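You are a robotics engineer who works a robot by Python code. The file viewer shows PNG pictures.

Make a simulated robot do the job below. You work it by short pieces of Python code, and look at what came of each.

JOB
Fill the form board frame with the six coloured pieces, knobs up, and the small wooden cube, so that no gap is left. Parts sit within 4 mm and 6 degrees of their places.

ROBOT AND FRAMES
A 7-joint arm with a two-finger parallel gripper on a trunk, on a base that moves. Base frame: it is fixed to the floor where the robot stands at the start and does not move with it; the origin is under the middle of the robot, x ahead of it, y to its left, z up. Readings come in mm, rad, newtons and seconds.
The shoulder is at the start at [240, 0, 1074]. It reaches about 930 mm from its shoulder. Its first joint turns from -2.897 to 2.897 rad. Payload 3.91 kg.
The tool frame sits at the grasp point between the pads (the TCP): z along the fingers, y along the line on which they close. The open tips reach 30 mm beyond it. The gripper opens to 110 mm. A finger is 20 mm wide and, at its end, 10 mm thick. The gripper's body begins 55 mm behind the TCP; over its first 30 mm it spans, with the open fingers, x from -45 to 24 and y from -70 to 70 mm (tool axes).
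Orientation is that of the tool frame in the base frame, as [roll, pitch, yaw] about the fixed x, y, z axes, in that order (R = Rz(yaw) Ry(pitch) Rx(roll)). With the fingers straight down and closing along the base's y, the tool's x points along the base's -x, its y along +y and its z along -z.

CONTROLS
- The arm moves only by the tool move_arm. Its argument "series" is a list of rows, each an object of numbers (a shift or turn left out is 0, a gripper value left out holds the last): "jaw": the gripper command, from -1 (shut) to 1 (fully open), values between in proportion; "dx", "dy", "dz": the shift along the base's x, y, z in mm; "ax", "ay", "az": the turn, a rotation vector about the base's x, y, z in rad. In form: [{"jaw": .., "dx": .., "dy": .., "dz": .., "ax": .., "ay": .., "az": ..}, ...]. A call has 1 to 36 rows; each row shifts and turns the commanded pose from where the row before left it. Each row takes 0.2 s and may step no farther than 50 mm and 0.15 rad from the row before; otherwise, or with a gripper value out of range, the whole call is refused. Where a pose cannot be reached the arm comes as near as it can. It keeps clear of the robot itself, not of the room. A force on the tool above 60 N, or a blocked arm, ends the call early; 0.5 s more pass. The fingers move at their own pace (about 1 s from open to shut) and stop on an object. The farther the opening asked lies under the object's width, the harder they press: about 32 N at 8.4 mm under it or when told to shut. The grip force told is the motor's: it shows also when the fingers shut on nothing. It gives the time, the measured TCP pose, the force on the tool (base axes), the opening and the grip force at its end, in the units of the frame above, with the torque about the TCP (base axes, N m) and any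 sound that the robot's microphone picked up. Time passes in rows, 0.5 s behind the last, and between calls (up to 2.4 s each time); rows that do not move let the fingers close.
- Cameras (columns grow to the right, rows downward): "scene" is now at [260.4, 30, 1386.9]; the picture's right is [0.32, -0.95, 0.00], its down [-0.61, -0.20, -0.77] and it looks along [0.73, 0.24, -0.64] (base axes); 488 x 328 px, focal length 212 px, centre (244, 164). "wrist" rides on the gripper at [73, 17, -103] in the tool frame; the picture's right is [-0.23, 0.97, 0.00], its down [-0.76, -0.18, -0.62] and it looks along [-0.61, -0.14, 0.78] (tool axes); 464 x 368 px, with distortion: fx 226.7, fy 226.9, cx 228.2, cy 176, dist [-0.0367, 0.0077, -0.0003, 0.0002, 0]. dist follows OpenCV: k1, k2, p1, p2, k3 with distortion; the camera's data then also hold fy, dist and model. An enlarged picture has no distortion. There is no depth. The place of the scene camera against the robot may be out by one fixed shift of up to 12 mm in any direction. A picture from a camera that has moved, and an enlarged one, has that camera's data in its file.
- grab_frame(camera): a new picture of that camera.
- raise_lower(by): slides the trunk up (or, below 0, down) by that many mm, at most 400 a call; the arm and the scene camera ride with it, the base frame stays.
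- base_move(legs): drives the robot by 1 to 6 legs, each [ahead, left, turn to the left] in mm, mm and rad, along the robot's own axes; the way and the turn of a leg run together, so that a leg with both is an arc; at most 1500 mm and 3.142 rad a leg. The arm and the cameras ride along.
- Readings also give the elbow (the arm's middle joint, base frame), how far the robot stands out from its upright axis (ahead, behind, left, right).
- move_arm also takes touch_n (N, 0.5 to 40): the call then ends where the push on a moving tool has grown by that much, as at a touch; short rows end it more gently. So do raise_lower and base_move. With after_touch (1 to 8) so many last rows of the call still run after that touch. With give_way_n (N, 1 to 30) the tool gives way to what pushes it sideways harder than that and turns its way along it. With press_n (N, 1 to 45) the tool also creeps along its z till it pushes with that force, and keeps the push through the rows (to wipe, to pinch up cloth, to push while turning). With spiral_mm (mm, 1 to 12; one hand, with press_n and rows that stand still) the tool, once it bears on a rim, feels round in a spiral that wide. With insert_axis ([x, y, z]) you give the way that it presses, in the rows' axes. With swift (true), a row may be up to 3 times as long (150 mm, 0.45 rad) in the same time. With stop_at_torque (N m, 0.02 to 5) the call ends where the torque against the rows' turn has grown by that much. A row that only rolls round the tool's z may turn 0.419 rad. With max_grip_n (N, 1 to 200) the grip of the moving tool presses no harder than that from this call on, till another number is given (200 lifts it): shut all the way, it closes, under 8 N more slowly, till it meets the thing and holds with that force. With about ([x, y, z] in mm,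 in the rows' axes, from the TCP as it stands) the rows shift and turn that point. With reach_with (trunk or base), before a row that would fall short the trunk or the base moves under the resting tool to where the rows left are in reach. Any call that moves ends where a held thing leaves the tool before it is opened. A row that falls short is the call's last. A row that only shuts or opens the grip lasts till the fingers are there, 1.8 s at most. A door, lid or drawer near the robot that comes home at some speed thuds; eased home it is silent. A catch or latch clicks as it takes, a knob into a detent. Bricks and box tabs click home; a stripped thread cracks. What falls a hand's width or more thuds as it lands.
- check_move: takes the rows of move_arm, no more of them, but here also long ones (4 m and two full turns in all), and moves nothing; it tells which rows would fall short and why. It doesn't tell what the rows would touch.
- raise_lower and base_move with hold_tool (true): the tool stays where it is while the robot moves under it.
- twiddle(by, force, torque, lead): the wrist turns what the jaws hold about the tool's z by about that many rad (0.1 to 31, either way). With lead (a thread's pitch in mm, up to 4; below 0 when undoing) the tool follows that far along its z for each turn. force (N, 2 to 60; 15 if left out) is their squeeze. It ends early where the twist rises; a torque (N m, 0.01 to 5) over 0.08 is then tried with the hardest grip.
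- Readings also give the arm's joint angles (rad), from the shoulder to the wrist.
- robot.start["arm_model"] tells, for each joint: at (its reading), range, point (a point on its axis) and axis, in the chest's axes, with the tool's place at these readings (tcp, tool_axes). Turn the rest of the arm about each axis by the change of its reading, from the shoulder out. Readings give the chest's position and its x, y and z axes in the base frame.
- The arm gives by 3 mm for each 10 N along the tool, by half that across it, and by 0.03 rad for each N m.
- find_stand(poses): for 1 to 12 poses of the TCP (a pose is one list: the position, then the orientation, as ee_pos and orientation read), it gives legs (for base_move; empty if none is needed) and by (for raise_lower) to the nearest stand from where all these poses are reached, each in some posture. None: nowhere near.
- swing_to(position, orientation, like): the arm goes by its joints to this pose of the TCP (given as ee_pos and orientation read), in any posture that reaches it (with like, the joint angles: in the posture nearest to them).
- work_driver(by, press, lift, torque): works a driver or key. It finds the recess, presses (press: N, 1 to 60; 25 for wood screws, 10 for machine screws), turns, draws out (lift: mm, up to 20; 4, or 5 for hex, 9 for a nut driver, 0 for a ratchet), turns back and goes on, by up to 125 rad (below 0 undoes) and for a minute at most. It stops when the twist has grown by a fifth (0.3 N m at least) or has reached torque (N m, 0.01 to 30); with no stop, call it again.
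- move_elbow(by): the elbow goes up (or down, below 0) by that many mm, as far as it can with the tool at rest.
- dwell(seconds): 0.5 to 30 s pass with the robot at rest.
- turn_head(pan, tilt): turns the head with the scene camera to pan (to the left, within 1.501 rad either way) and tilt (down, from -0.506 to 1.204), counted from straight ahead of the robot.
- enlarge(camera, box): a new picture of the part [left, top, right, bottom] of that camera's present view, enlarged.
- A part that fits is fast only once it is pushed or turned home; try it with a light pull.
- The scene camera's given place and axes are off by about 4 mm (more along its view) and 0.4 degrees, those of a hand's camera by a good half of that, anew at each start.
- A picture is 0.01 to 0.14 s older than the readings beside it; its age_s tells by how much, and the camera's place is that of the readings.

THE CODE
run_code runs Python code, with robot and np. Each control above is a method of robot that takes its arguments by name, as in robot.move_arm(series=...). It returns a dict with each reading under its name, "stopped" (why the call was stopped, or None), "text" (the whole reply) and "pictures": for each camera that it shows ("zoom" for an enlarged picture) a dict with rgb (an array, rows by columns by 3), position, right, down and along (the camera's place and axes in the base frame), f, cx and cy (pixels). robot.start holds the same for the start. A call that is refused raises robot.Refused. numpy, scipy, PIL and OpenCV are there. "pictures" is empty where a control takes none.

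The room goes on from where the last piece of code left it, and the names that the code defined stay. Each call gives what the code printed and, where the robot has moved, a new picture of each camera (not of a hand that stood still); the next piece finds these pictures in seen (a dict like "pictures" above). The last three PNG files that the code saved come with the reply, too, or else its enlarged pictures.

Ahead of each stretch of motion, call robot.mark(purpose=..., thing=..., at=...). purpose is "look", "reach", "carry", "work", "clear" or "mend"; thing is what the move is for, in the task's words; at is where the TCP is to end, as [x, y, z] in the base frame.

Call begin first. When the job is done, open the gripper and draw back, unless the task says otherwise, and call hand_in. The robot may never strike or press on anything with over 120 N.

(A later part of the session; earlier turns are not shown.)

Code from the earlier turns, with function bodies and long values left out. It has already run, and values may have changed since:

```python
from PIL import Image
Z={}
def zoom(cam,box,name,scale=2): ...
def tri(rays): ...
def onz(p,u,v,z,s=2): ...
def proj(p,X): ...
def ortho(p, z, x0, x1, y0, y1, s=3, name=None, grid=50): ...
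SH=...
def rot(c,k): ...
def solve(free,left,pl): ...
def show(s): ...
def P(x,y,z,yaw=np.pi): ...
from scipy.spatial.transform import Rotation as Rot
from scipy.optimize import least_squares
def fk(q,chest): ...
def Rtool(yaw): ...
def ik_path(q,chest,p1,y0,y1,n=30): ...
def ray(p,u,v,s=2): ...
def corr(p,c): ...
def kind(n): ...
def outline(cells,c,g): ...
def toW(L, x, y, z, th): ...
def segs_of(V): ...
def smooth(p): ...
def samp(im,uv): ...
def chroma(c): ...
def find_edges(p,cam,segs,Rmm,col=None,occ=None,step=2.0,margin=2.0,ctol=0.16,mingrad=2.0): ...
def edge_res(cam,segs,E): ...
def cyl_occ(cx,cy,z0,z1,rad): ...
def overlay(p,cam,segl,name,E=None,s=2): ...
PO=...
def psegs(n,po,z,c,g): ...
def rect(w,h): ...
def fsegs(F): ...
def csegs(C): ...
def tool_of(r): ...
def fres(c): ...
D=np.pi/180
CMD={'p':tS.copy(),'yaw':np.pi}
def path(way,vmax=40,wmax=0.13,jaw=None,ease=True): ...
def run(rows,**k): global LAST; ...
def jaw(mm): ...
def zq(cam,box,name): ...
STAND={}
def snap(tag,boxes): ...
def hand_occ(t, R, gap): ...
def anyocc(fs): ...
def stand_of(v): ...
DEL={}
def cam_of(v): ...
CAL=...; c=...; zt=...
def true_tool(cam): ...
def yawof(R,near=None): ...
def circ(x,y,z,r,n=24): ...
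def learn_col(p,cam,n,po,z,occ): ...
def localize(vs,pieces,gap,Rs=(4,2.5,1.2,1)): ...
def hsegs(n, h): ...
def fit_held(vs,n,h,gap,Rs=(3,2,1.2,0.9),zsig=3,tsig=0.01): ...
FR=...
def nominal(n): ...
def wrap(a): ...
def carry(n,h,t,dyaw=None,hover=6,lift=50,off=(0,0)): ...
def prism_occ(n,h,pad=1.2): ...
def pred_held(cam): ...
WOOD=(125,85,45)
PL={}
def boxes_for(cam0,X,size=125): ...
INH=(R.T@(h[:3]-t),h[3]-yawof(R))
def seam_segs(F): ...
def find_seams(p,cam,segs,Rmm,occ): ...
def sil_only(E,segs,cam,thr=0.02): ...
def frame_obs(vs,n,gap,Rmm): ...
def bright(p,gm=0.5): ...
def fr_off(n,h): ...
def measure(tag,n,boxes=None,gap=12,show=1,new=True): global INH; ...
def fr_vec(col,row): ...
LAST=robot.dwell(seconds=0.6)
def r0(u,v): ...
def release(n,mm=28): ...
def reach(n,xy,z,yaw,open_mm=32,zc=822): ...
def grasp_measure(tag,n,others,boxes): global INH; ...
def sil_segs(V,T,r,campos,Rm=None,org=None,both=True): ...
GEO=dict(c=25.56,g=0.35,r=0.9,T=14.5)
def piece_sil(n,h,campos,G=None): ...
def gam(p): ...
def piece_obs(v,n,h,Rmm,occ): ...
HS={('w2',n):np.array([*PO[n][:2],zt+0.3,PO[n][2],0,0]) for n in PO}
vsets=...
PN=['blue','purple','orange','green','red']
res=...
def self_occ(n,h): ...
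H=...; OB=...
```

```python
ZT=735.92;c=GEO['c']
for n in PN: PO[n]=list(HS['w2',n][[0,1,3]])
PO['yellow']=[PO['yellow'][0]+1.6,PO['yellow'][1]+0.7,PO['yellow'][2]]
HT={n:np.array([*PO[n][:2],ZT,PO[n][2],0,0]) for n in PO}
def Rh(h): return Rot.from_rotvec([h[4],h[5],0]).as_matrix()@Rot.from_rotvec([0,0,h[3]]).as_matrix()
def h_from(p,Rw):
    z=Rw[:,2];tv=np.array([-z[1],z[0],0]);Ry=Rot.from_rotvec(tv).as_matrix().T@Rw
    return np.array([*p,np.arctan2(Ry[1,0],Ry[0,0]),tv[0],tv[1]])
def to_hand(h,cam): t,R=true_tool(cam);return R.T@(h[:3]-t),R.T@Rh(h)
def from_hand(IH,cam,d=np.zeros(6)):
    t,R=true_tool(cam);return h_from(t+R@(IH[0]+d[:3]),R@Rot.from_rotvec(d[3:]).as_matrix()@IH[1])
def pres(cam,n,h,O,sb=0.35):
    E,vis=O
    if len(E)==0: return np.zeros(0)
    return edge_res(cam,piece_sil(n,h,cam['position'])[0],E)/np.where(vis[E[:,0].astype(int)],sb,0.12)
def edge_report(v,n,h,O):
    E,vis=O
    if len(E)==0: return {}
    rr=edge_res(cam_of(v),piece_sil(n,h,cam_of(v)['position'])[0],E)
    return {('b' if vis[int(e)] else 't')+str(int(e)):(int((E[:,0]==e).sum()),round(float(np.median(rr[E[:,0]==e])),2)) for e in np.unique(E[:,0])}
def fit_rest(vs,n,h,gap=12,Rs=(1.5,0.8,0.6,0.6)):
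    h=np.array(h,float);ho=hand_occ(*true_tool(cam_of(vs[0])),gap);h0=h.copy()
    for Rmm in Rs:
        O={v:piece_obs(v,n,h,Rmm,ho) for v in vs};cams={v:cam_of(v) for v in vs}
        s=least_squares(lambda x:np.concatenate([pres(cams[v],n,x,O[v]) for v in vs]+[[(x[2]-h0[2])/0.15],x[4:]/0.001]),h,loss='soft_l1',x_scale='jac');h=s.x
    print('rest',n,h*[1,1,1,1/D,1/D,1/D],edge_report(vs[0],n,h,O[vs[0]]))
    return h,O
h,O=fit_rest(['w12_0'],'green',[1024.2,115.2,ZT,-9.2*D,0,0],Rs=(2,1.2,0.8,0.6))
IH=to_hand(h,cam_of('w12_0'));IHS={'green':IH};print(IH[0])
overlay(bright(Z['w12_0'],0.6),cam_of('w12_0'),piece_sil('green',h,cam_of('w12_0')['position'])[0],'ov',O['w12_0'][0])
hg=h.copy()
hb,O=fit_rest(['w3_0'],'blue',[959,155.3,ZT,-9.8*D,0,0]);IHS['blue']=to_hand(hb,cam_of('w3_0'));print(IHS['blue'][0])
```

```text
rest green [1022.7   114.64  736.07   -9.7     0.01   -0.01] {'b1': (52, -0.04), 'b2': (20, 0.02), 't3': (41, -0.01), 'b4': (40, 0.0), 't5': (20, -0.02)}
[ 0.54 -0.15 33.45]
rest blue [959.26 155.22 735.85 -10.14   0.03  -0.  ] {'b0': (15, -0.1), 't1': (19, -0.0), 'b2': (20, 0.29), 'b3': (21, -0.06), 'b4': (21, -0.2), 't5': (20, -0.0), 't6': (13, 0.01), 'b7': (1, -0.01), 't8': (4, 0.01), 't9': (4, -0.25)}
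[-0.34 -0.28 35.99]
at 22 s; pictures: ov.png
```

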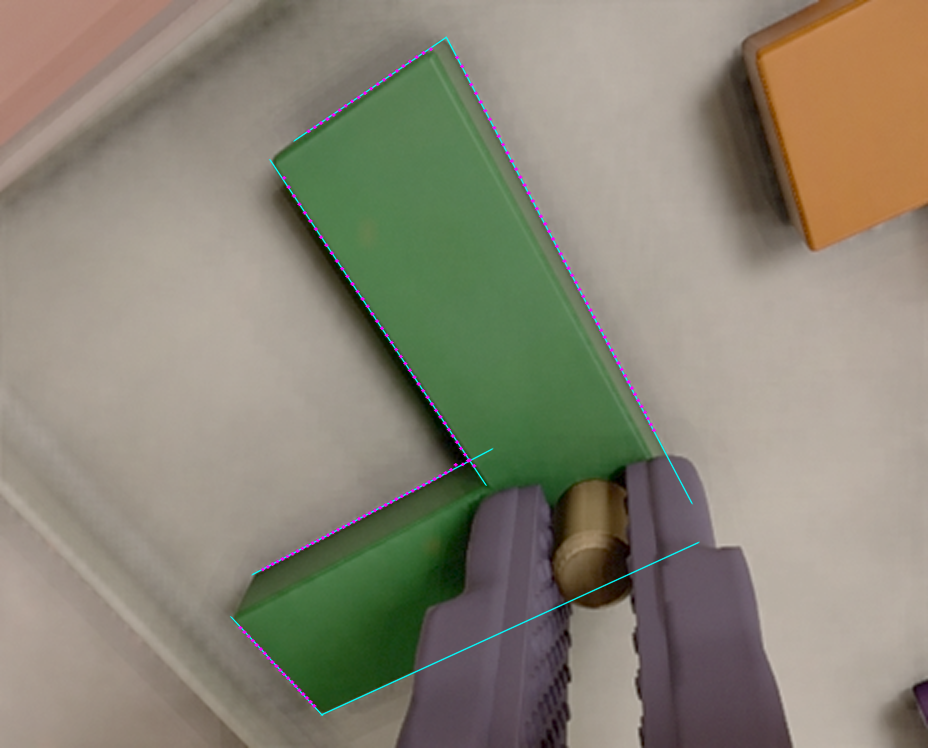

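```python
def frame_sil(F,campos,r=1.0):
    x,y,z,th,W,H,t,b=F
    so,vo=sil_segs(toW(rect(W+2*t,H+2*t),x,y,z,th),10,r,campos)
    L=np.array([[-W/2,-H/2],[W/2-b,-H/2],[W/2-b,-H/2+b],[W/2,-H/2+b],[W/2,H/2],[-W/2,H/2]])[::-1]
    si,vi=sil_segs(toW(L,x,y,z,th),10,r,campos)
    return so+si,np.r_[vo,vi]
def seam_segs(F):
    x,y,z,th,W,H,t,b=F
    L=[((W/2,-H/2-t),(W/2,-H/2)),((W/2,-H/2),(W/2,-H/2+b)),((W/2-b,-H/2),(W/2,-H/2)),((-W/2,-H/2-t),(-W/2,-H/2)),((-W/2,H/2),(-W/2,H/2+t)),((W/2,H/2),(W/2,H/2+t))]
    return [tuple(toW(np.array(l),x,y,z-0.5,th)) for l in L]
def frame_obs2(v,Rmm,oc):
    cm=cam_of(v);sg,vis=frame_sil(FR,cm['position'])
    E=find_edges(Z[v],cm,sg,Rmm,WOOD,oc,ctol=0.16,step=1.5)
    E=E[~vis[E[:,0].astype(int)]]
    return E,find_seams(Z[v],cm,seam_segs(FR),Rmm,oc)
def fres2(cam,F,O):
    w=np.where(O[0][:,0]<4,0.12,0.3)
    return np.r_[edge_res(cam,frame_sil(F,cam['position'])[0],O[0])/w,edge_res(cam,seam_segs(F),O[1])/0.4]
def frame_report(vs,O):
    Ea=np.vstack([np.c_[O[v][0][:,0],edge_res(cam_of(v),frame_sil(FR,cam_of(v)['position'])[0],O[v][0])] for v in vs]+[np.c_[O[v][1][:,0]+10,edge_res(cam_of(v),seam_segs(FR),O[v][1])] for v in vs])
    return {int(e):(int((Ea[:,0]==e).sum()),round(float(np.median(Ea[Ea[:,0]==e,1])),2)) for e in np.unique(Ea[:,0])}
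FRold=FR.copy();FR[2]+=0.3;FR[4:]=[128.5,154.05,12.1,25.5]
SV={k:[v for v in Z if v.startswith(k+'_')] for k in ('w4','w5','w6','w11')}
dIH=np.zeros(6)
for Rmm in (1.2,0.8,0.6):
    OF={};OP={}
    for k in SV:
        cm=cam_of(SV[k][0]);hh=from_hand(IHS['blue'],cm,dIH);ho=hand_occ(*true_tool(cm),12);oc=anyocc([ho,prism_occ('blue',hh,0.5)])
        for v in SV[k]: OF[v]=frame_obs2(v,Rmm,oc)
        OP[k]=piece_obs(SV[k][0],'blue',hh,Rmm,ho)
        if k in('w6','w11'): E_,vis_=OP[k];OP[k]=(E_[~vis_[E_[:,0].astype(int)]],vis_)
    def res(x):
        F=FR.copy();F[4:]=x[:4];out=[[(x[1]-x[0]-c)/0.1,(x[0]-128.55)/0.15],x[4:7]/0.3,x[7:10]/0.005]
        for k,d in zip(SV,x[10:].reshape(-1,6)):
            for v in SV[k]: out.append(fres2(corr(Z[v],CAL['w']+d),F,OF[v]))
            cm=corr(Z[SV[k][0]],CAL['w']+d);out.append(pres(cm,'blue',from_hand(IHS['blue'],cm,x[4:10]),OP[k]))
            out+=[d[:3]/1.0,d[3:]/0.002]
        return np.concatenate(out)
    s=least_squares(res,np.r_[FR[4:],dIH,np.ravel([DEL[k] for k in SV])],loss='soft_l1',x_scale='jac',max_nfev=20);FR[4:]=s.x[:4];dIH=s.x[4:10];DEL.update(zip(SV,s.x[10:].reshape(-1,6)))
    print(FR[4:],dIH*[1,1,1,57,57,57],len(s.fun),np.median(np.abs(s.fun)))
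for k in SV:
    cm=cam_of(SV[k][0]);t,R=true_tool(cm);hh=from_hand(IHS['blue'],cm,dIH)
    print(k,DEL[k]*[1,1,1,57,57,57],t,R[:2,2]/D,'read',STAND[k][0],'OFF',fr_off('blue',hh),hh[2]-FR[2],hh[4:]/D)
    print('   ',frame_report(SV[k],OF),edge_report(SV[k][0],'blue',hh,OP[k]))
```

```text
[128.56 154.04  11.79  25.36] [ 0.34  0.19 -0.74 -0.17 -0.02  0.17] 2188 0.1316161129881529
[128.56 154.04  11.79  25.36] [ 0.32  0.18 -0.73 -0.21 -0.01  0.16] 2188 0.12853602917498172
[128.56 154.04  11.79  25.36] [ 0.33  0.18 -0.74 -0.2  -0.01  0.16] 2193 0.12808615129760173
w4 [ 0.92 -0.52  0.42 -0.14  0.01 -0.08] [ 927.9  -140.99  794.2 ] [0.1  0.21] read [ 928.2 -141.6  792.8] OFF [ 1.6   2.02 -0.44] 20.546088088849615 [ 0.09 -0.06]
    {1: (160, 0.0), 2: (8, -0.01), 3: (41, -0.0), 6: (32, -0.05), 7: (2, -0.05), 8: (126, 0.0), 10: (9, 0.01), 11: (31, 0.03), 12: (21, 0.13), 13: (9, 0.11), 15: (9, -0.02)} {'b0': (17, -0.09), 't1': (20, 0.09), 'b2': (20, -0.03), 'b3': (21, -0.08), 'b4': (21, -0.01), 't5': (20, 0.04), 't6': (13, -0.06), 'b7': (1, -0.19), 't8': (4, 0.01), 't9': (4, 0.04)}
w5 [ 0.64 -0.44  0.06 -0.08 -0.01 -0.06] [ 925.45 -138.55  787.16] [0.08 0.14] read [ 926.5 -138.5  788.3] OFF [-0.56 -0.65  0.13] 13.51533612632852 [ 0.02 -0.04]
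    {1: (196, 0.0), 2: (1, 0.03), 3: (34, -0.0), 7: (32, 0.06), 8: (63, 0.02), 10: (9, 0.01), 11: (54, 0.04), 12: (29, 0.09), 13: (9, 0.2), 15: (3, -0.05)} {'b0': (17, -0.08), 't1': (20, 0.08), 'b2': (20, 0.25), 'b3': (21, -0.16), 'b4': (6, 0.15), 't5': (20, -0.03), 't6': (13, -0.05), 'b7': (1, -0.2), 't8': (4, -0.02), 't9': (4, 0.04)}
w6 [ 0.33 -0.45 -0.46  0.02 -0.03  0.02] [ 925.33 -137.82  778.79] [0.17 0.18] read [ 925.6 -137.4  779.8] OFF [-1.31 -0.78  0.11] 5.1370792551175555 [ 0.06 -0.13]
    {1: (179, 0.0), 3: (28, 0.0), 7: (32, 0.07), 8: (62, 0.03), 10: (9, 0.02), 11: (57, 0.04), 12: (36, 0.09), 13: (9, 0.1)} {'t1': (20, -0.09), 't5': (20, -0.03), 't6': (13, 0.09), 't8': (4, -0.02), 't9': (4, -0.08)}
w11 [ 1.45  0.05 -0.91 -0.11  0.12  0.03] [ 927.06 -139.68  779.22] [0.08 0.34] read [ 927.3 -140.4  780.7] OFF [0.3  1.04 0.07] 5.5725879321447565 [ 0.22 -0.04]
    {1: (188, 0.0), 3: (29, 0.0), 6: (46, -0.02), 8: (117, 0.0), 10: (9, -0.01), 11: (55, 0.01), 12: (29, 0.12), 13: (9, 0.15)} {'t1': (20, -0.1), 't5': (20, 0.0), 't6': (13, 0.09), 't8': (4, -0.02), 't9': (4, -0.08)}
at 22 s; pictures: none, as the robot has not moved
```

```python
ZP=FR[2]+5.2   # top of a seated piece
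GEO['T']=14.7;GEO['cw']=24.8;CW=24.8
hb=from_hand(IHS['blue'],cam_of('w11_0'),dIH);PL['blue']=np.array([hb[0],hb[1],ZP,hb[3],0,0])
def prism_occ(n,h,pad=0.5):
    cells=SH[n];er=np.array([np.cos(h[3]),np.sin(h[3])]);ec=np.array([er[1],-er[0]]);A=np.array([[*ec,0],[*er,0],[0,0,1]])
    th=GEO['T'] if n!='cube' else GEO['cw']
    B=np.array([([(i-.5)*c-pad,(j-.5)*c-pad,-th-0.3],[(i+.5)*c+pad,(j+.5)*c+pad,0.3]) for i,j in cells])
    def f(o,x):
        a=A@(o-h[:3]);d=A@(x-o);d=np.where(np.abs(d)<1e-9,1e-9,d)
        t0=(B[:,0]-a)/d;t1=(B[:,1]-a)/d
        lo=np.minimum(t0,t1).max(1);hi=np.maximum(t0,t1).min(1)
        return bool(((lo<hi)&(lo<1)&(hi>0)).any())
    return f
def knob_occ(m,h): return cyl_occ(h[0],h[1],h[2],h[2]+18.5,7.7) if m!='cube' else (lambda o,x:False)
def auto_boxes(cam0,size=130):
    V=np.vstack([toW(rect(FR[4]+26,FR[5]+26),*FR[:4])]);uv=np.vstack([proj(cam0,a+np.linspace(0,1,20)[:,None]*(b-a)) for a,b in segs_of(V)])
    u0,v0=np.maximum(uv.min(0)-5,0);u1,v1=np.minimum(uv.max(0)+5,[464,235])
    nu=int(np.ceil((u1-u0)/(size*1.24)));nv=int(np.ceil((v1-v0)/size))
    us=np.linspace(u0,u1,nu+1);vs=np.linspace(v0,v1,nv+1)
    return [[us[i],vs[j],us[i+1],vs[j+1]] for i in range(nu) for j in range(nv)]
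HB={}
def measure(tag,n,gap=12,show=1,new=True,first=(3.5,2,1.2,0.8,0.6),psig=0.6):
    if new:
        cm0=robot.grab_frame(camera='wrist')['pictures']['wrist']
        vs=snap(tag,[HB.get(n,[150,40,310,190])]+auto_boxes(cm0))
    else: vs=[v for v in Z if v.startswith(tag+'_')]
    DEL[tag]=np.zeros(6);d=np.zeros(6);pl=list(PL);P0={m:PL[m].copy() for m in pl};Pq={m:PL[m].copy() for m in pl}
    for it,Rmm in enumerate(first):
        cm=cam_of(vs[0]);ho=hand_occ(*true_tool(cm),gap);hh=from_hand(IHS[n],cm,d) if n else None
        base=[ho]+([prism_occ(n,hh)] if n else [])
        oc=anyocc(base+[f for m in pl for f in (knob_occ(m,Pq[m]),prism_occ(m,Pq[m],0.1))])
        OF={v:frame_obs2(v,Rmm,oc) for v in vs[1:]};OP={}
        if it>=1:
            for m in pl:
                om=anyocc(base+[knob_occ(k,Pq[k]) for k in pl]+([prism_occ('cube',Pq['cube'])] if 'cube' in pl and m!='cube' else []))
                for v in vs[1:]:
                    cv=cam_of(v);sg,vis=piece_sil(m,Pq[m],cv['position'])
                    col=learn_col(Z[v],cv,m,Pq[m][[0,1,3]],Pq[m][2],om)
                    E=find_edges(Z[v],cv,[s_ if not vi else (s_[0],s_[0]) for s_,vi in zip(sg,vis)],max(Rmm,0.8),col,om,step=1.5,margin=2.5,ctol=0.2)
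                    OP[v,m]=(E,vis)
        if n:
            E_,vis_=piece_obs(vs[0],n,hh,min(Rmm,1.2),anyocc([ho]+[knob_occ(k,Pq[k]) for k in pl]))
            if hh[2]-(GEO['T'] if n!='cube' else GEO['cw'])<ZP-1: E_=E_[~vis_[E_[:,0].astype(int)]]
            OH=(E_,vis_)
        def unp(x): return {m:np.array([x[12+3*i],x[13+3*i],P0[m][2],x[14+3*i],0,0]) for i,m in enumerate(pl)}
        def res(x):
            cams={v:corr(Z[v],CAL['w']+x[:6]) for v in vs};Q=unp(x)
            out=[x[:3]/1.0,x[3:6]/0.002,x[6:9]/[0.3,0.3,0.15],x[9:12]/[0.002,0.002,0.01]]
            out+=[fres2(cams[v],FR,OF[v]) for v in OF]+[pres(cams[v],m,Q[m],OP[v,m])*0.6 for v,m in OP]
            out+=[(Q[m]-P0[m])[[0,1,3]]/[psig,psig,0.01] for m in pl]
            if n: out.append(pres(cams[vs[0]],n,from_hand(IHS[n],cams[vs[0]],x[6:12]),OH))
            return np.concatenate(out)
        s=least_squares(res,np.r_[DEL[tag],d,np.ravel([Pq[m][[0,1,3]] for m in pl])],loss='soft_l1',x_scale='jac',max_nfev=12);DEL[tag]=s.x[:6];d=s.x[6:12];Pq=unp(s.x)
    cm=cam_of(vs[0]);t,R=true_tool(cm)
    print('loc',DEL[tag]*[1,1,1,57,57,57],frame_report(vs[1:],OF))
    print('true tool',t,yawof(R)/D,R[:2,2]/D,'read',LAST['ee_pos'],'true-CMD',t-CMD['p'])
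    for m in pl:
        PL[m]=Pq[m];print('  placed',m,fr_off(m,PL[m]),'pts',sum(len(OP[v,m][0]) for v in vs[1:]),'edges',np.unique(np.concatenate([OP[v,m][0][:,0] for v in vs[1:]])))
    hh=None
    if n:
        hh=from_hand(IHS[n],cm,d)
        print('HELD',n,'OFF col,row,deg',fr_off(n,hh),'bottom above piece tops',round(hh[2]-(GEO['T'] if n!='cube' else GEO['cw'])-ZP,2),'tilt',hh[4:]/D,'slip',d*[1,1,1,57,57,57],edge_report(vs[0],n,hh,OH))
        print('clearances',clearances(n,hh))
    if show:
        v=vs[0];sg=[s_ for s_,vi in zip(*frame_sil(FR,cm['position'])) if not vi]+(piece_sil(n,hh,cm['position'])[0] if n else [])
        for m in pl: sg+=[s_ for s_,vi in zip(*piece_sil(m,PL[m],cm['position'])) if not vi]
        overlay(bright(Z[v],0.7),cm,sg,'ov',OH[0] if n else None)
    return t,R,hh
def poly(n,h): return toW(outline(SH[n],c,GEO['g']) if n!='cube' else rect(GEO['cw'],GEO['cw']),*h[:4])[:,:2]
def clearances(n,h):
    """free travel of piece n toward left,right,near,far (frame axes) with the limiting thing"""
    th=FR[3];A=np.array([[np.sin(th),-np.cos(th)],[np.cos(th),np.sin(th)]]);W,H,b=FR[4],FR[5],FR[7]
    loc=lambda V:(V-FR[:2])@A.T
    obs={m:loc(poly(m,PL[m])) for m in PL if m!=n}
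    obs['frame']=np.array([[-W/2,-H/2],[W/2-b,-H/2],[W/2-b,-H/2+b],[W/2,-H/2+b],[W/2,H/2],[-W/2,H/2]])[::-1]
    V=loc(poly(n,h));out={}
    for name,dv in (('left',(-1,0)),('right',(1,0)),('near',(0,-1)),('far',(0,1))):
        dv=np.array(dv,float);pv=np.array([-dv[1],dv[0]]);best=(99,'')
        for a,b_ in segs_of(V):
            e=(b_-a)/np.linalg.norm(b_-a)
            if np.array([e[1],-e[0]])@dv<0.9: continue
            for m,U in obs.items():
                for p_,q_ in segs_of(U):
                    f=(q_-p_)/np.linalg.norm(q_-p_)
                    if np.array([f[1],-f[0]])@dv>-0.9: continue
                    lo=max(min(a@pv,b_@pv),min(p_@pv,q_@pv));hi=min(max(a@pv,b_@pv),max(p_@pv,q_@pv))
                    if hi-lo<6: continue
                    for s_ in (lo,hi):
                        x1=a+(b_-a)*(s_-a@pv)/((b_-a)@pv);x2=p_+(q_-p_)*(s_-p_@pv)/((q_-p_)@pv);gp=(x2-x1)@dv
                        if -10<gp<best[0]: best=(round(float(gp),2),m)
        out[name]=best
    return out
def carry(n,h,t,off,dyaw=0.,hover=3.5,lift=52):
    tg=nominal(n);dy=dyaw+wrap(tg[2]-h[3]-dyaw)
    thick=GEO['T'] if n!='cube' else GEO['cw']
    rel=Rot.from_rotvec([0,0,dy]).apply(h[:3]-t)
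    tt=np.array([*(tg[:2]+fr_vec(*off)),ZP+hover+thick])-rel
    p0=CMD['p'].copy();p1=tt-BIASF;y0=CMD['yaw'];y1=y0+dy
    u=(p1-p0)*[1,1,0];L=np.linalg.norm(u);u/=L;zc=p0[2]+lift
    way=[(p0+[0,0,24],y0),(np.r_[(p0+u*4)[:2],zc-10],y0),(np.r_[(p0+u*20)[:2],zc],y0+dy*0.1),(np.r_[(p1-u*16)[:2],zc],y0+dy*0.95),(np.r_[p1[:2],zc-7],y1),(p1,y1)]
    robot.mark(purpose='carry',thing=n+' piece' if n!='cube' else 'small wooden cube',at=[float(a) for a in p1-[0,0,hover+14.7]])
    return path(way,vmax=28)
BIASF=np.array([0.0,-0.5,0.3])
t,R=true_tool(cam_of('w12_0'))
HB['green']=[110,20,290,190]
rows=carry('green',hg,t,(0.15,0.5),-85*D);print(len(rows))
r=run(rows)
t,R,h=measure('w13','green')
```

```text
16
t 25.5 stop None pos [906.2 -60.9 792.9] err [-2.06 -1.32 -2.04] rot err deg [0.16 0.1  0.05] F [-0.1, 0.6, 0.0] T [-0.01, -0.03, 0.02] gap 11.3 31.6 elbow [673.3, 211.9, 1059.2] q [-1.07, 1.552, 1.761, 2.018, 1.67, 1.412, 0.967]
loc [-0.69 -0.45 -0.27 -0.13 -0.01 -0.03] {1: (3, -0.0), 2: (73, -0.0), 3: (47, -0.01), 6: (2, -0.0), 8: (8, 0.02), 13: (5, -0.16), 14: (9, -0.12)}
true tool [906.31 -61.36 791.96] 249.6966912882186 [-0.02  0.3 ] read [906.2, -60.9, 792.9] true-CMD [-1.96 -1.78 -2.98]
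  placed blue [ 0.67  1.34 -0.36] pts 69 edges [3. 6. 8. 9.]
HELD green OFF col,row,deg [ 1.54 -1.41  0.18] bottom above piece tops 0.49 tilt [ 0.3  -0.11] slip [ 0.17  0.06 -0.28  0.04  0.03  0.05] {'b1': (52, -0.05), 'b2': (20, -0.01), 't3': (41, 0.01), 'b4': (40, -0.01), 't5': (20, -0.03)}
clearances {'left': (2.09, 'frame'), 'right': (-0.43, 'blue'), 'near': (-0.75, 'frame'), 'far': (3.36, 'blue')}
at 25 s; pictures: scene, wrist, ov.png
```

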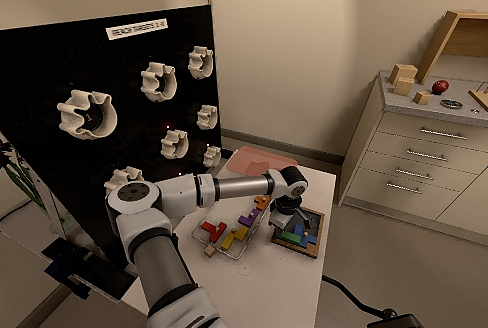

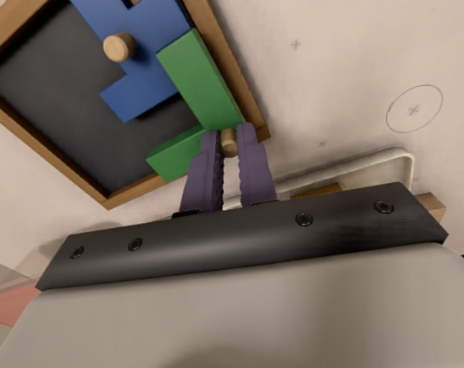

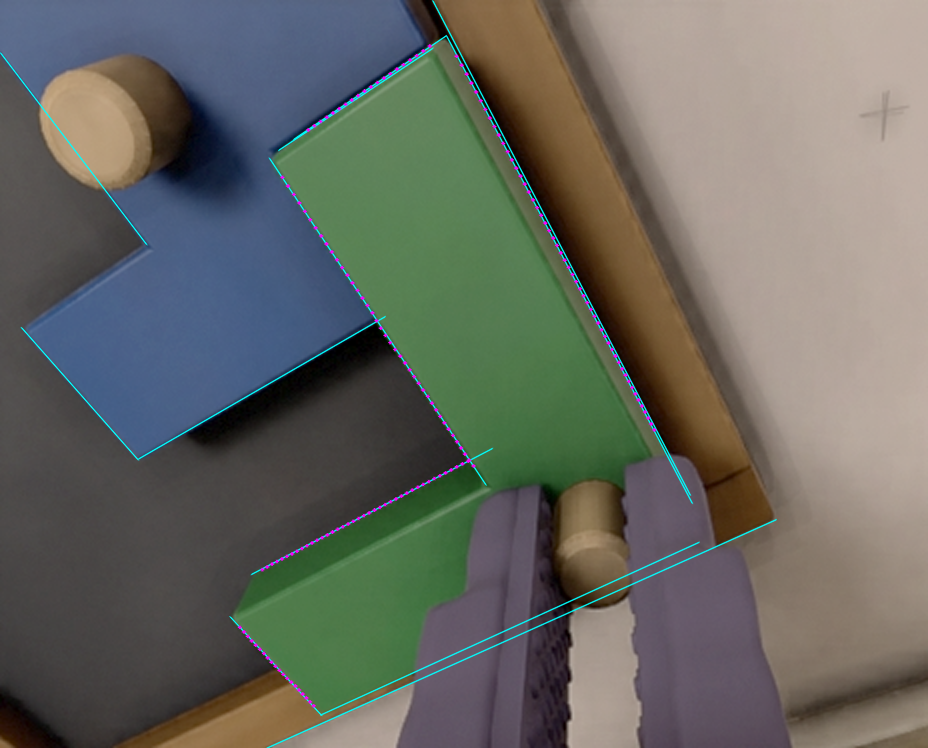

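```python
vs=[v for v in Z if v.startswith('w13_')];print(vs)
def mosaic(tag,segs,name='ov',sc=1):
    vs=[v for v in Z if v.startswith(tag+'_')][1:]
    ims=[overlay(bright(Z[v],0.7),cam_of(v),segs,None,s=2) for v in vs]
    for i,im in enumerate(ims[:3]): Image.fromarray(im).save(f'{name}{i}.png')
    return ims
F2=FR.copy();F2[2]-=0.29;F2[4:6]+=0.58;F2[6]-=0.58
ims=[overlay(bright(Z[v],0.7),cam_of(v),fsegs(F2)+seam_segs(FR),None,s=2) for v in vs[1:]]
print(len(ims))
for i in (0,1,2): Image.fromarray(ims[i]).save(f'm{i}.png')
```

```text
['w13_0', 'w13_1', 'w13_2', 'w13_3', 'w13_4']
4
at 25 s; pictures: m0.png, m1.png, m2.png
```

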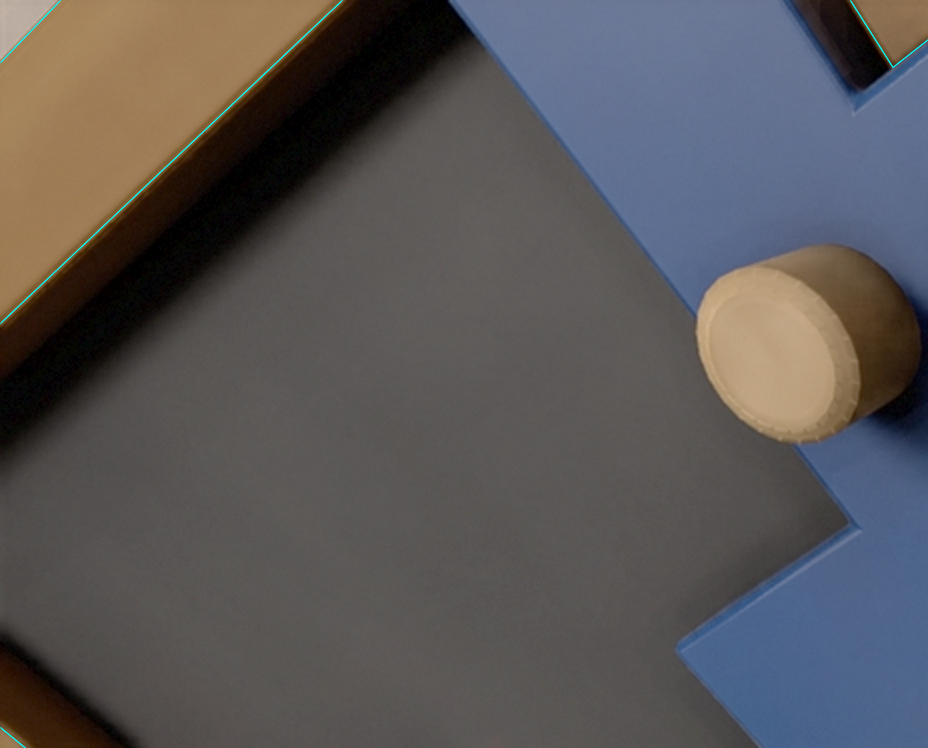

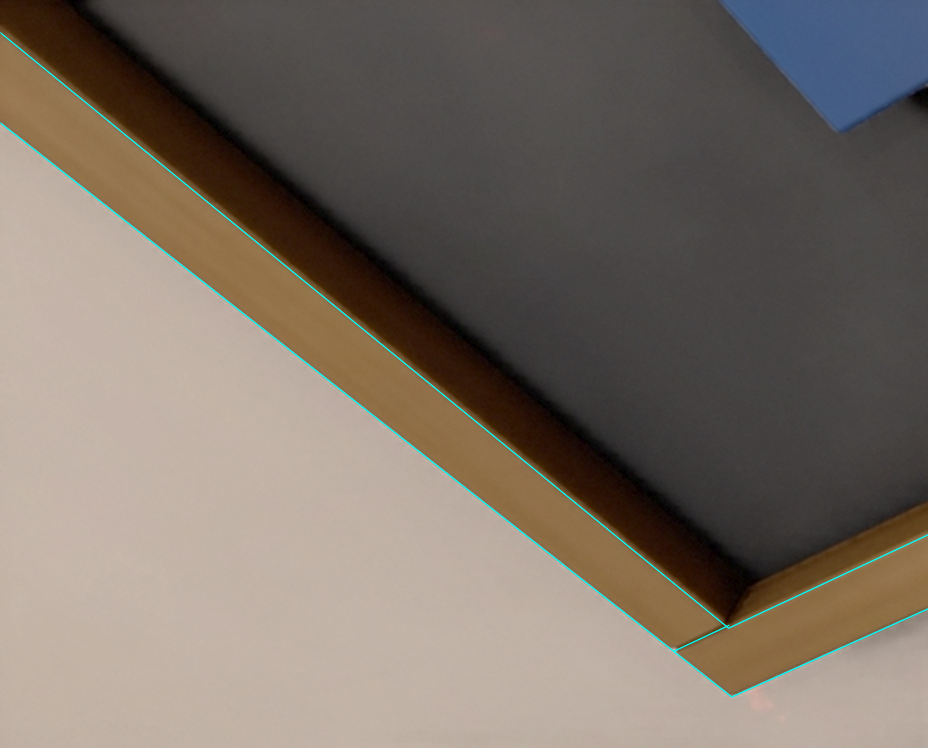

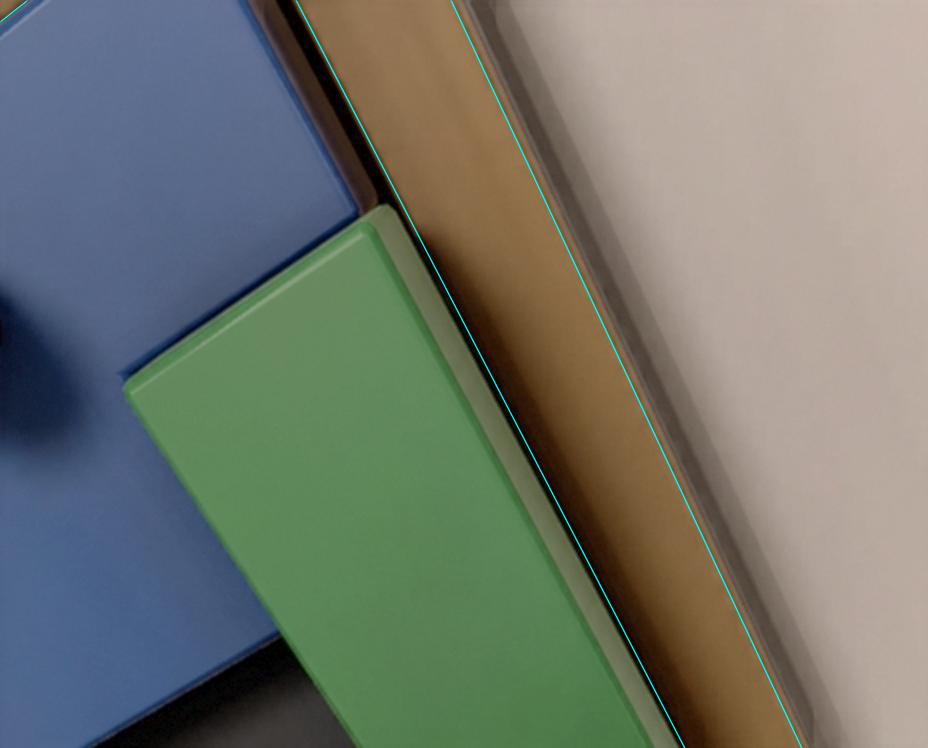

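```python
def frame_obs2(v,Rmm,oc):
    cm=cam_of(v);sg,vis=frame_sil(FR,cm['position'])
    E=find_edges(Z[v],cm,sg,Rmm,WOOD,oc,ctol=0.16,step=1.5)
    k=E[:,0].astype(int);A=np.array([s_[0] for s_ in sg]);B=np.array([s_[1] for s_ in sg]);e=(B-A)/np.linalg.norm(B-A,axis=1)[:,None]
    a=((cm['position']-A)*np.c_[e[:,1],-e[:,0],0*e[:,0]]).sum(1)
    return E[(~vis[k])|((k>=4)&(a[k]>12))],find_seams(Z[v],cm,seam_segs(FR),Rmm,oc)
def frame_sil(F,campos,r=1.0):
    x,y,z,th,W,H,t,b=F
    so,vo=sil_segs(toW(rect(W+2*t,H+2*t),x,y,z,th),10,r,campos)
    L=np.array([[-W/2,-H/2],[W/2-b,-H/2],[W/2-b,-H/2+b],[W/2,-H/2+b],[W/2,H/2],[-W/2,H/2]])[::-1]
    V=toW(L,x,y,z,th);si,vi=sil_segs(V,10,r,campos)
    for k in np.nonzero(vi)[0]:
        a,b_=V[k],V[(k+1)%6];e=(b_-a)/np.linalg.norm(b_-a);o=-0.25*np.array([e[1],-e[0],1]);si[k]=(a+o,b_+o)
    return so+si,np.r_[vo,vi]
def fres2(cam,F,O):
    sg,vis=frame_sil(F,cam['position']);k=O[0][:,0].astype(int)
    w=np.where(k<4,0.12,np.where(vis[k],0.8,0.3))
    return np.r_[edge_res(cam,sg,O[0])/w,edge_res(cam,seam_segs(F),O[1])/0.4]
def nudge(col,row,deg=0,dz=0,n=2,**k):
    d=fr_vec(col,row)/n
    return run([dict(dx=float(d[0]),dy=float(d[1]),dz=dz/n,az=deg*D/n)]*n+[{}],**k)
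t,R,h=measure('w13','green',new=False,show=0)
r=nudge(-1.15,1.85)
t,R,h=measure('w14','green')
```

```text
loc [-0.77 -0.41 -0.33 -0.12  0.01 -0.02] {1: (3, -0.04), 2: (73, -0.01), 3: (47, -0.02), 4: (69, -0.35), 5: (31, -0.17), 6: (2, -0.03), 8: (9, -0.0), 9: (38, -0.41), 13: (5, -0.15), 14: (9, -0.12)}
true tool [906.32 -61.38 792.02] 249.70338443930368 [-0.05  0.31] read [906.2, -60.9, 792.9] true-CMD [-1.94 -1.8  -2.92]
  placed blue [ 0.68  1.38 -0.36] pts 69 edges [3. 6. 8. 9.]
HELD green OFF col,row,deg [ 1.56 -1.41  0.18] bottom above piece tops 0.56 tilt [ 0.3  -0.09] slip [ 0.17  0.06 -0.28  0.04  0.03  0.05] {'b1': (52, -0.05), 'b2': (20, -0.01), 't3': (41, 0.01), 'b4': (39, -0.01), 't5': (20, -0.03)}
clearances {'left': (2.1, 'frame'), 'right': (-0.44, 'blue'), 'near': (-0.75, 'frame'), 'far': (3.38, 'blue')}
t 26.2 stop None pos [909.4 -59.1 793.7] err [-0.81 -0.5  -1.24] rot err deg [0.2  0.21 0.05] F [0.0, 0.3, -1.6] T [0.0, 0.04, -0.03] gap 11.3 32.5 elbow [676.3, 209.8, 1058.1] q [-1.066, 1.553, 1.758, 2.007, 1.667, 1.412, 0.976]
loc [-4.12  0.55  1.11 -0.05  0.8   0.14] {2: (72, -0.01), 3: (44, -0.02), 4: (70, -0.17), 5: (1, -1.23), 8: (38, 0.04), 9: (36, -0.35), 13: (8, -0.2), 14: (9, -0.04)}
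true tool [911.73 -60.06 791.99] 250.0934169937529 [-0.69  0.71] read [909.4, -59.1, 793.7] true-CMD [ 1.52 -1.46 -2.95]
  placed blue [0.93 3.86 0.34] pts 84 edges [1. 3. 6. 8. 9.]
HELD green OFF col,row,deg [-0.38  3.42  0.62] bottom above piece tops 0.59 tilt [0.7  0.58] slip [ 0.24  0.09 -0.34  0.02  0.04  0.01] {'b1': (52, -0.05), 'b2': (20, -0.03), 't3': (41, -0.0), 'b4': (39, 0.01), 't5': (20, -0.04)}
clearances {'left': (-0.33, 'frame'), 'right': (2.11, 'blue'), 'near': (3.99, 'frame'), 'far': (0.38, 'blue')}
at 26 s; pictures: scene, wrist, ov.png
```

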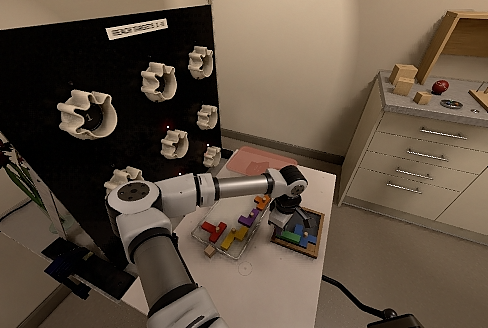

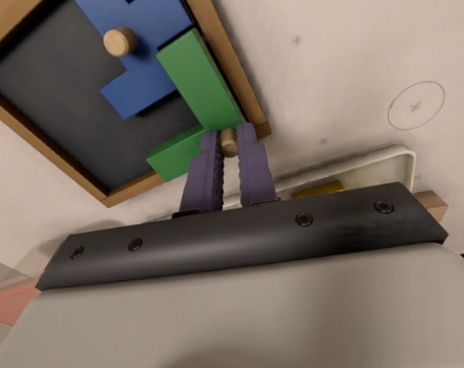

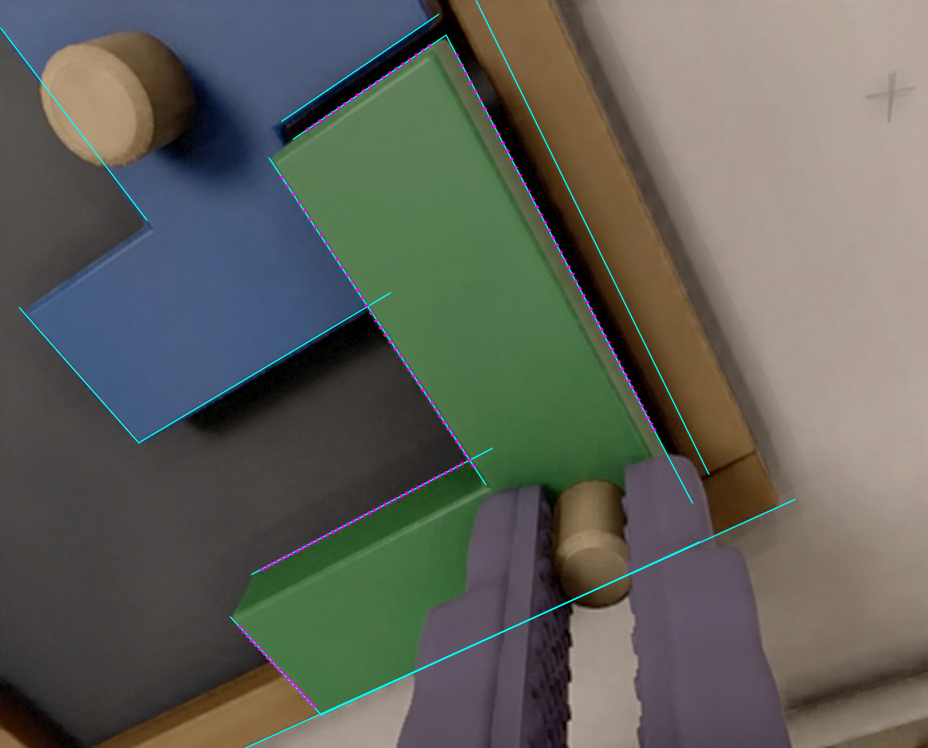

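```python
def frame_obs2(v,Rmm,oc):
    cm=cam_of(v);sg,vis=frame_sil(FR,cm['position'])
    E=find_edges(Z[v],cm,sg,Rmm,WOOD,oc,ctol=0.16,step=1.5)
    k=E[:,0].astype(int);A=np.array([s_[0] for s_ in sg]);B=np.array([s_[1] for s_ in sg]);e=(B-A)/np.linalg.norm(B-A,axis=1)[:,None]
    a=((cm['position']-A)*np.c_[e[:,1],-e[:,0],0*e[:,0]]).sum(1)
    ok=(~vis[k])|((k>=4)&(a[k]>12))
    if len(E):
        o=np.maximum(2.0,0.5*E[:,6:7])*E[:,4:6];im=smooth(Z[v])
        ci=samp(im,E[:,2:4]-o);co=samp(im,E[:,2:4]+o);li=np.linalg.norm(ci,axis=1);lo=np.linalg.norm(co,axis=1)
        ok&=np.where(k<4,np.linalg.norm(ci-co,axis=1)>0.15*li,(lo<0.55*li)&(li>50))
        if Rmm>1.5: ok&=(k<4)|vis[k]
    return E[ok],find_seams(Z[v],cm,seam_segs(FR),Rmm,oc)
PL['blue']=np.array([*(nominal('blue')[:2]+fr_vec(0.6,1.3)),ZP,nominal('blue')[2]-0.3*D,0,0])
t,R,h=measure('w13','green',new=False,show=0)
t,R,h=measure('w14','green',new=False,psig=0.2)
```

```text
loc [-0.77 -0.42 -0.33 -0.12  0.01 -0.02] {1: (3, -0.04), 2: (73, -0.01), 3: (47, -0.01), 4: (68, -0.35), 5: (31, -0.17), 6: (2, -0.03), 8: (9, -0.0), 9: (13, -0.41), 13: (5, -0.16), 14: (9, -0.12)}
true tool [906.32 -61.39 792.02] 249.70398103241178 [-0.04  0.31] read [909.4, -59.1, 793.7] true-CMD [-3.89 -2.79 -2.92]
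  placed blue [ 0.69  1.38 -0.36] pts 69 edges [3. 6. 8. 9.]
HELD green OFF col,row,deg [ 1.57 -1.41  0.18] bottom above piece tops 0.55 tilt [ 0.3  -0.09] slip [ 0.17  0.06 -0.28  0.04  0.03  0.05] {'b1': (52, -0.05), 'b2': (20, -0.01), 't3': (41, 0.01), 'b4': (39, -0.01), 't5': (20, -0.03)}
clearances {'left': (2.11, 'frame'), 'right': (-0.44, 'blue'), 'near': (-0.75, 'frame'), 'far': (3.38, 'blue')}
loc [ 0.63 -0.29 -0.41 -0.06  0.01 -0.02] {2: (73, -0.01), 3: (46, -0.01), 4: (70, -0.35), 5: (28, -0.21), 6: (1, -0.12), 8: (18, -0.1), 9: (11, -0.44), 13: (7, -0.12), 14: (9, -0.16)}
true tool [908.41 -59.74 792.65] 249.72092402793476 [-0.08  0.32] read [909.4, -59.1, 793.7] true-CMD [-1.8  -1.14 -2.29]
  placed blue [1.22 1.48 0.04] pts 87 edges [1. 3. 6. 8. 9.]
HELD green OFF col,row,deg [-0.21  0.45  0.25] bottom above piece tops 1.24 tilt [ 0.31 -0.04] slip [ 0.24  0.09 -0.34  0.02  0.04  0.01] {'b1': (52, -0.05), 'b2': (20, -0.03), 't3': (41, -0.0), 'b4': (39, 0.01), 't5': (20, -0.04)}
clearances {'left': (0.26, 'frame'), 'right': (2.12, 'blue'), 'near': (1.1, 'frame'), 'far': (1.46, 'blue')}
at 26 s; pictures: ov.png
```

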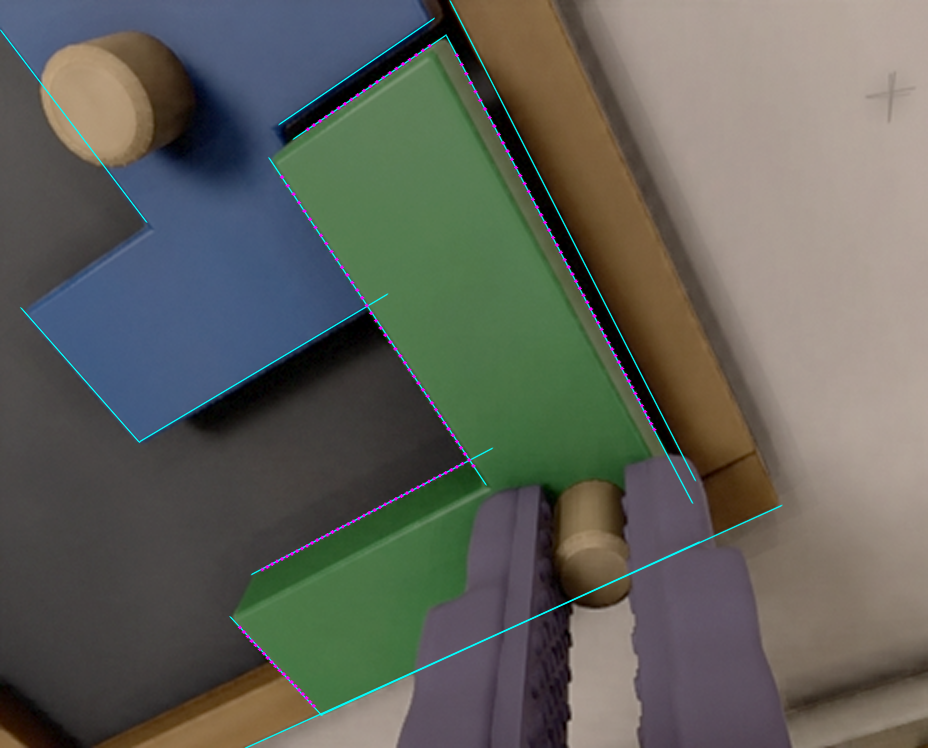

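```python
def lower(col,row,deg,depth,touch=5):
    d=fr_vec(col,row);rows=[dict(dx=float(d[0]),dy=float(d[1]),dz=-1.5,az=deg*D)]
    rem=depth-1.5
    while rem>5.5: rows.append(dict(dz=-3));rem-=3
    rem+=3
    k=int(np.ceil(rem/1.8));rows+=[dict(dz=-rem/k)]*k
    z0=LAST['ee_pos'][2];c0=CMD['p'][2]
    r=run(rows,touch_n=touch)
    if r['stopped']: CMD['p'][2]=r['ee_pos'][2]
    print('sank',z0-r['ee_pos'][2],'of',depth)
    return r
def run(rows,**k):
    global LAST
    r=robot.move_arm(series=rows,**k);LAST=r
    for w in rows:
        CMD['p']=CMD['p']+np.array([w.get('dx',0),w.get('dy',0),w.get('dz',0)]);CMD['yaw']+=w.get('az',0)
    t,R=tool_of(r);e=Rot.from_matrix(R@Rtool(CMD['yaw']).T).as_rotvec()
    print('t',r['time_s'],'stop',r['stopped'],'pos',t,'err',t-CMD['p'],'rot err deg',e/D,'F',r['contact_force'],'T',r['wrist_torque'],'gap',r['finger_gap'],r['gripper_force'],'elbow',r['elbow'],'q',r['joint angles'])
    for l in r['text'].split('\n'):
        if 'sound' in l or 'short' in l or 'heard' in l: print('!!',l)
    return r
PL['blue']=np.array([*(nominal('blue')[:2]+fr_vec(0.6,1.3)),ZP,nominal('blue')[2]-0.3*D,0,0])
r=lower(0.7,0,-0.25,16)
t,R,h=measure('w15','green',psig=0.3)
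```

```text
t 28.5 stop None pos [910.3 -59.6 778.1] err [ 0.15 -0.3   2.16] rot err deg [-0.07  0.13 -0.21] F [0.1, 0.0, 3.2] T [-0.11, -0.02, -0.04] gap 11.3 32.3 elbow [678.1, 207.5, 1052.5] q [-1.059, 1.532, 1.789, 1.995, 1.695, 1.389, 0.984]
sank 15.600000000000023 of 16
loc [ 0.45  0.69 -0.98 -0.1   0.07 -0.04] {2: (61, -0.01), 3: (24, -0.01), 4: (61, -0.34), 5: (14, -0.17), 6: (1, -0.23), 8: (46, 0.02), 9: (15, -0.4), 14: (9, -0.19)}
true tool [909.02 -61.04 776.64] 249.10896339960766 [-0.2   0.15] read [910.3, -59.6, 778.1] true-CMD [-1.13 -1.74  0.7 ]
  placed blue [ 0.68  1.62 -0.41] pts 62 edges [3. 6. 8. 9.]
HELD green OFF col,row,deg [ 0.93  1.17 -0.28] bottom above piece tops -14.99 tilt [ 0.13 -0.15] slip [ 0.03  0.1  -0.12  0.24 -0.04 -0.08] {'t3': (41, -0.0), 't5': (20, -0.01)}
clearances {'left': (1.61, 'frame'), 'right': (0.26, 'blue'), 'near': (1.56, 'frame'), 'far': (1.58, 'blue')}
at 29 s; pictures: scene, wrist, ov.png
```

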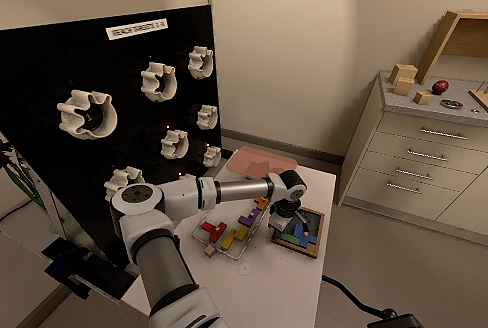

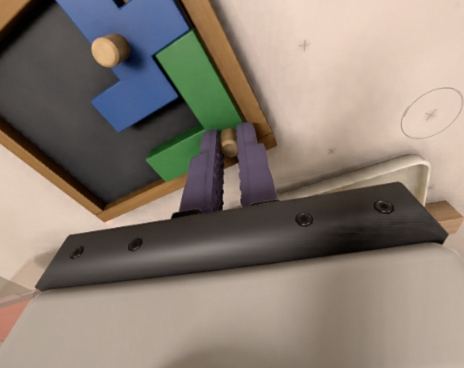

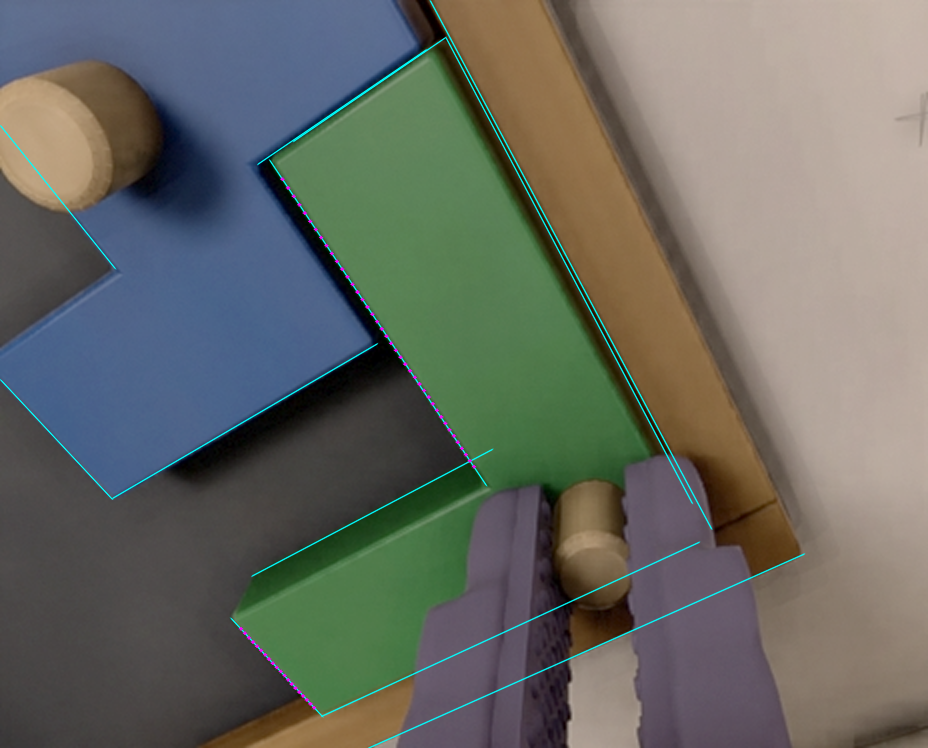

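```python
robot.mark(purpose='work',thing='green piece',at=[float(a) for a in t+np.r_[fr_vec(-1.7,-1.9),0]])
r=nudge(-2.2,-2.7,0.2,dz=0.6,n=3)
t,R,h=measure('w16','green',psig=0.3)
```

```text
t 29.4 stop None pos [907.8 -58.4 777. ] err [ 0.14 -1.54  0.46] rot err deg [-0.12  0.01 -0.3 ] F [-0.7, 0.0, 3.3] T [-0.12, 0.02, 0.0] gap 11.3 32.4 elbow [674.8, 208.4, 1052.3] q [-1.066, 1.532, 1.789, 2.0, 1.696, 1.388, 0.984]
loc [-0.23  0.35  0.27 -0.11  0.02 -0.07] {2: (61, -0.01), 3: (31, -0.01), 4: (60, -0.33), 8: (46, 0.0), 9: (11, -0.36), 14: (9, -0.18)}
true tool [908.36 -59.04 776.06] 249.21316401923173 [-0.08  0.08] read [907.8, -58.4, 777.0] true-CMD [ 0.7  -2.18 -0.49]
  placed blue [ 0.94  1.82 -0.07] pts 58 edges [3. 6. 8. 9.]
HELD green OFF col,row,deg [-0.97  0.38 -0.16] bottom above piece tops -15.57 tilt [ 0.04 -0.31] slip [ 0.03  0.12 -0.12  0.3  -0.03 -0.09] {'t3': (41, -0.0), 't5': (20, -0.03)}
clearances {'left': (-0.26, 'frame'), 'right': (2.57, 'blue'), 'near': (0.89, 'frame'), 'far': (2.32, 'blue')}
at 29 s; pictures: scene, wrist, ov.png
```

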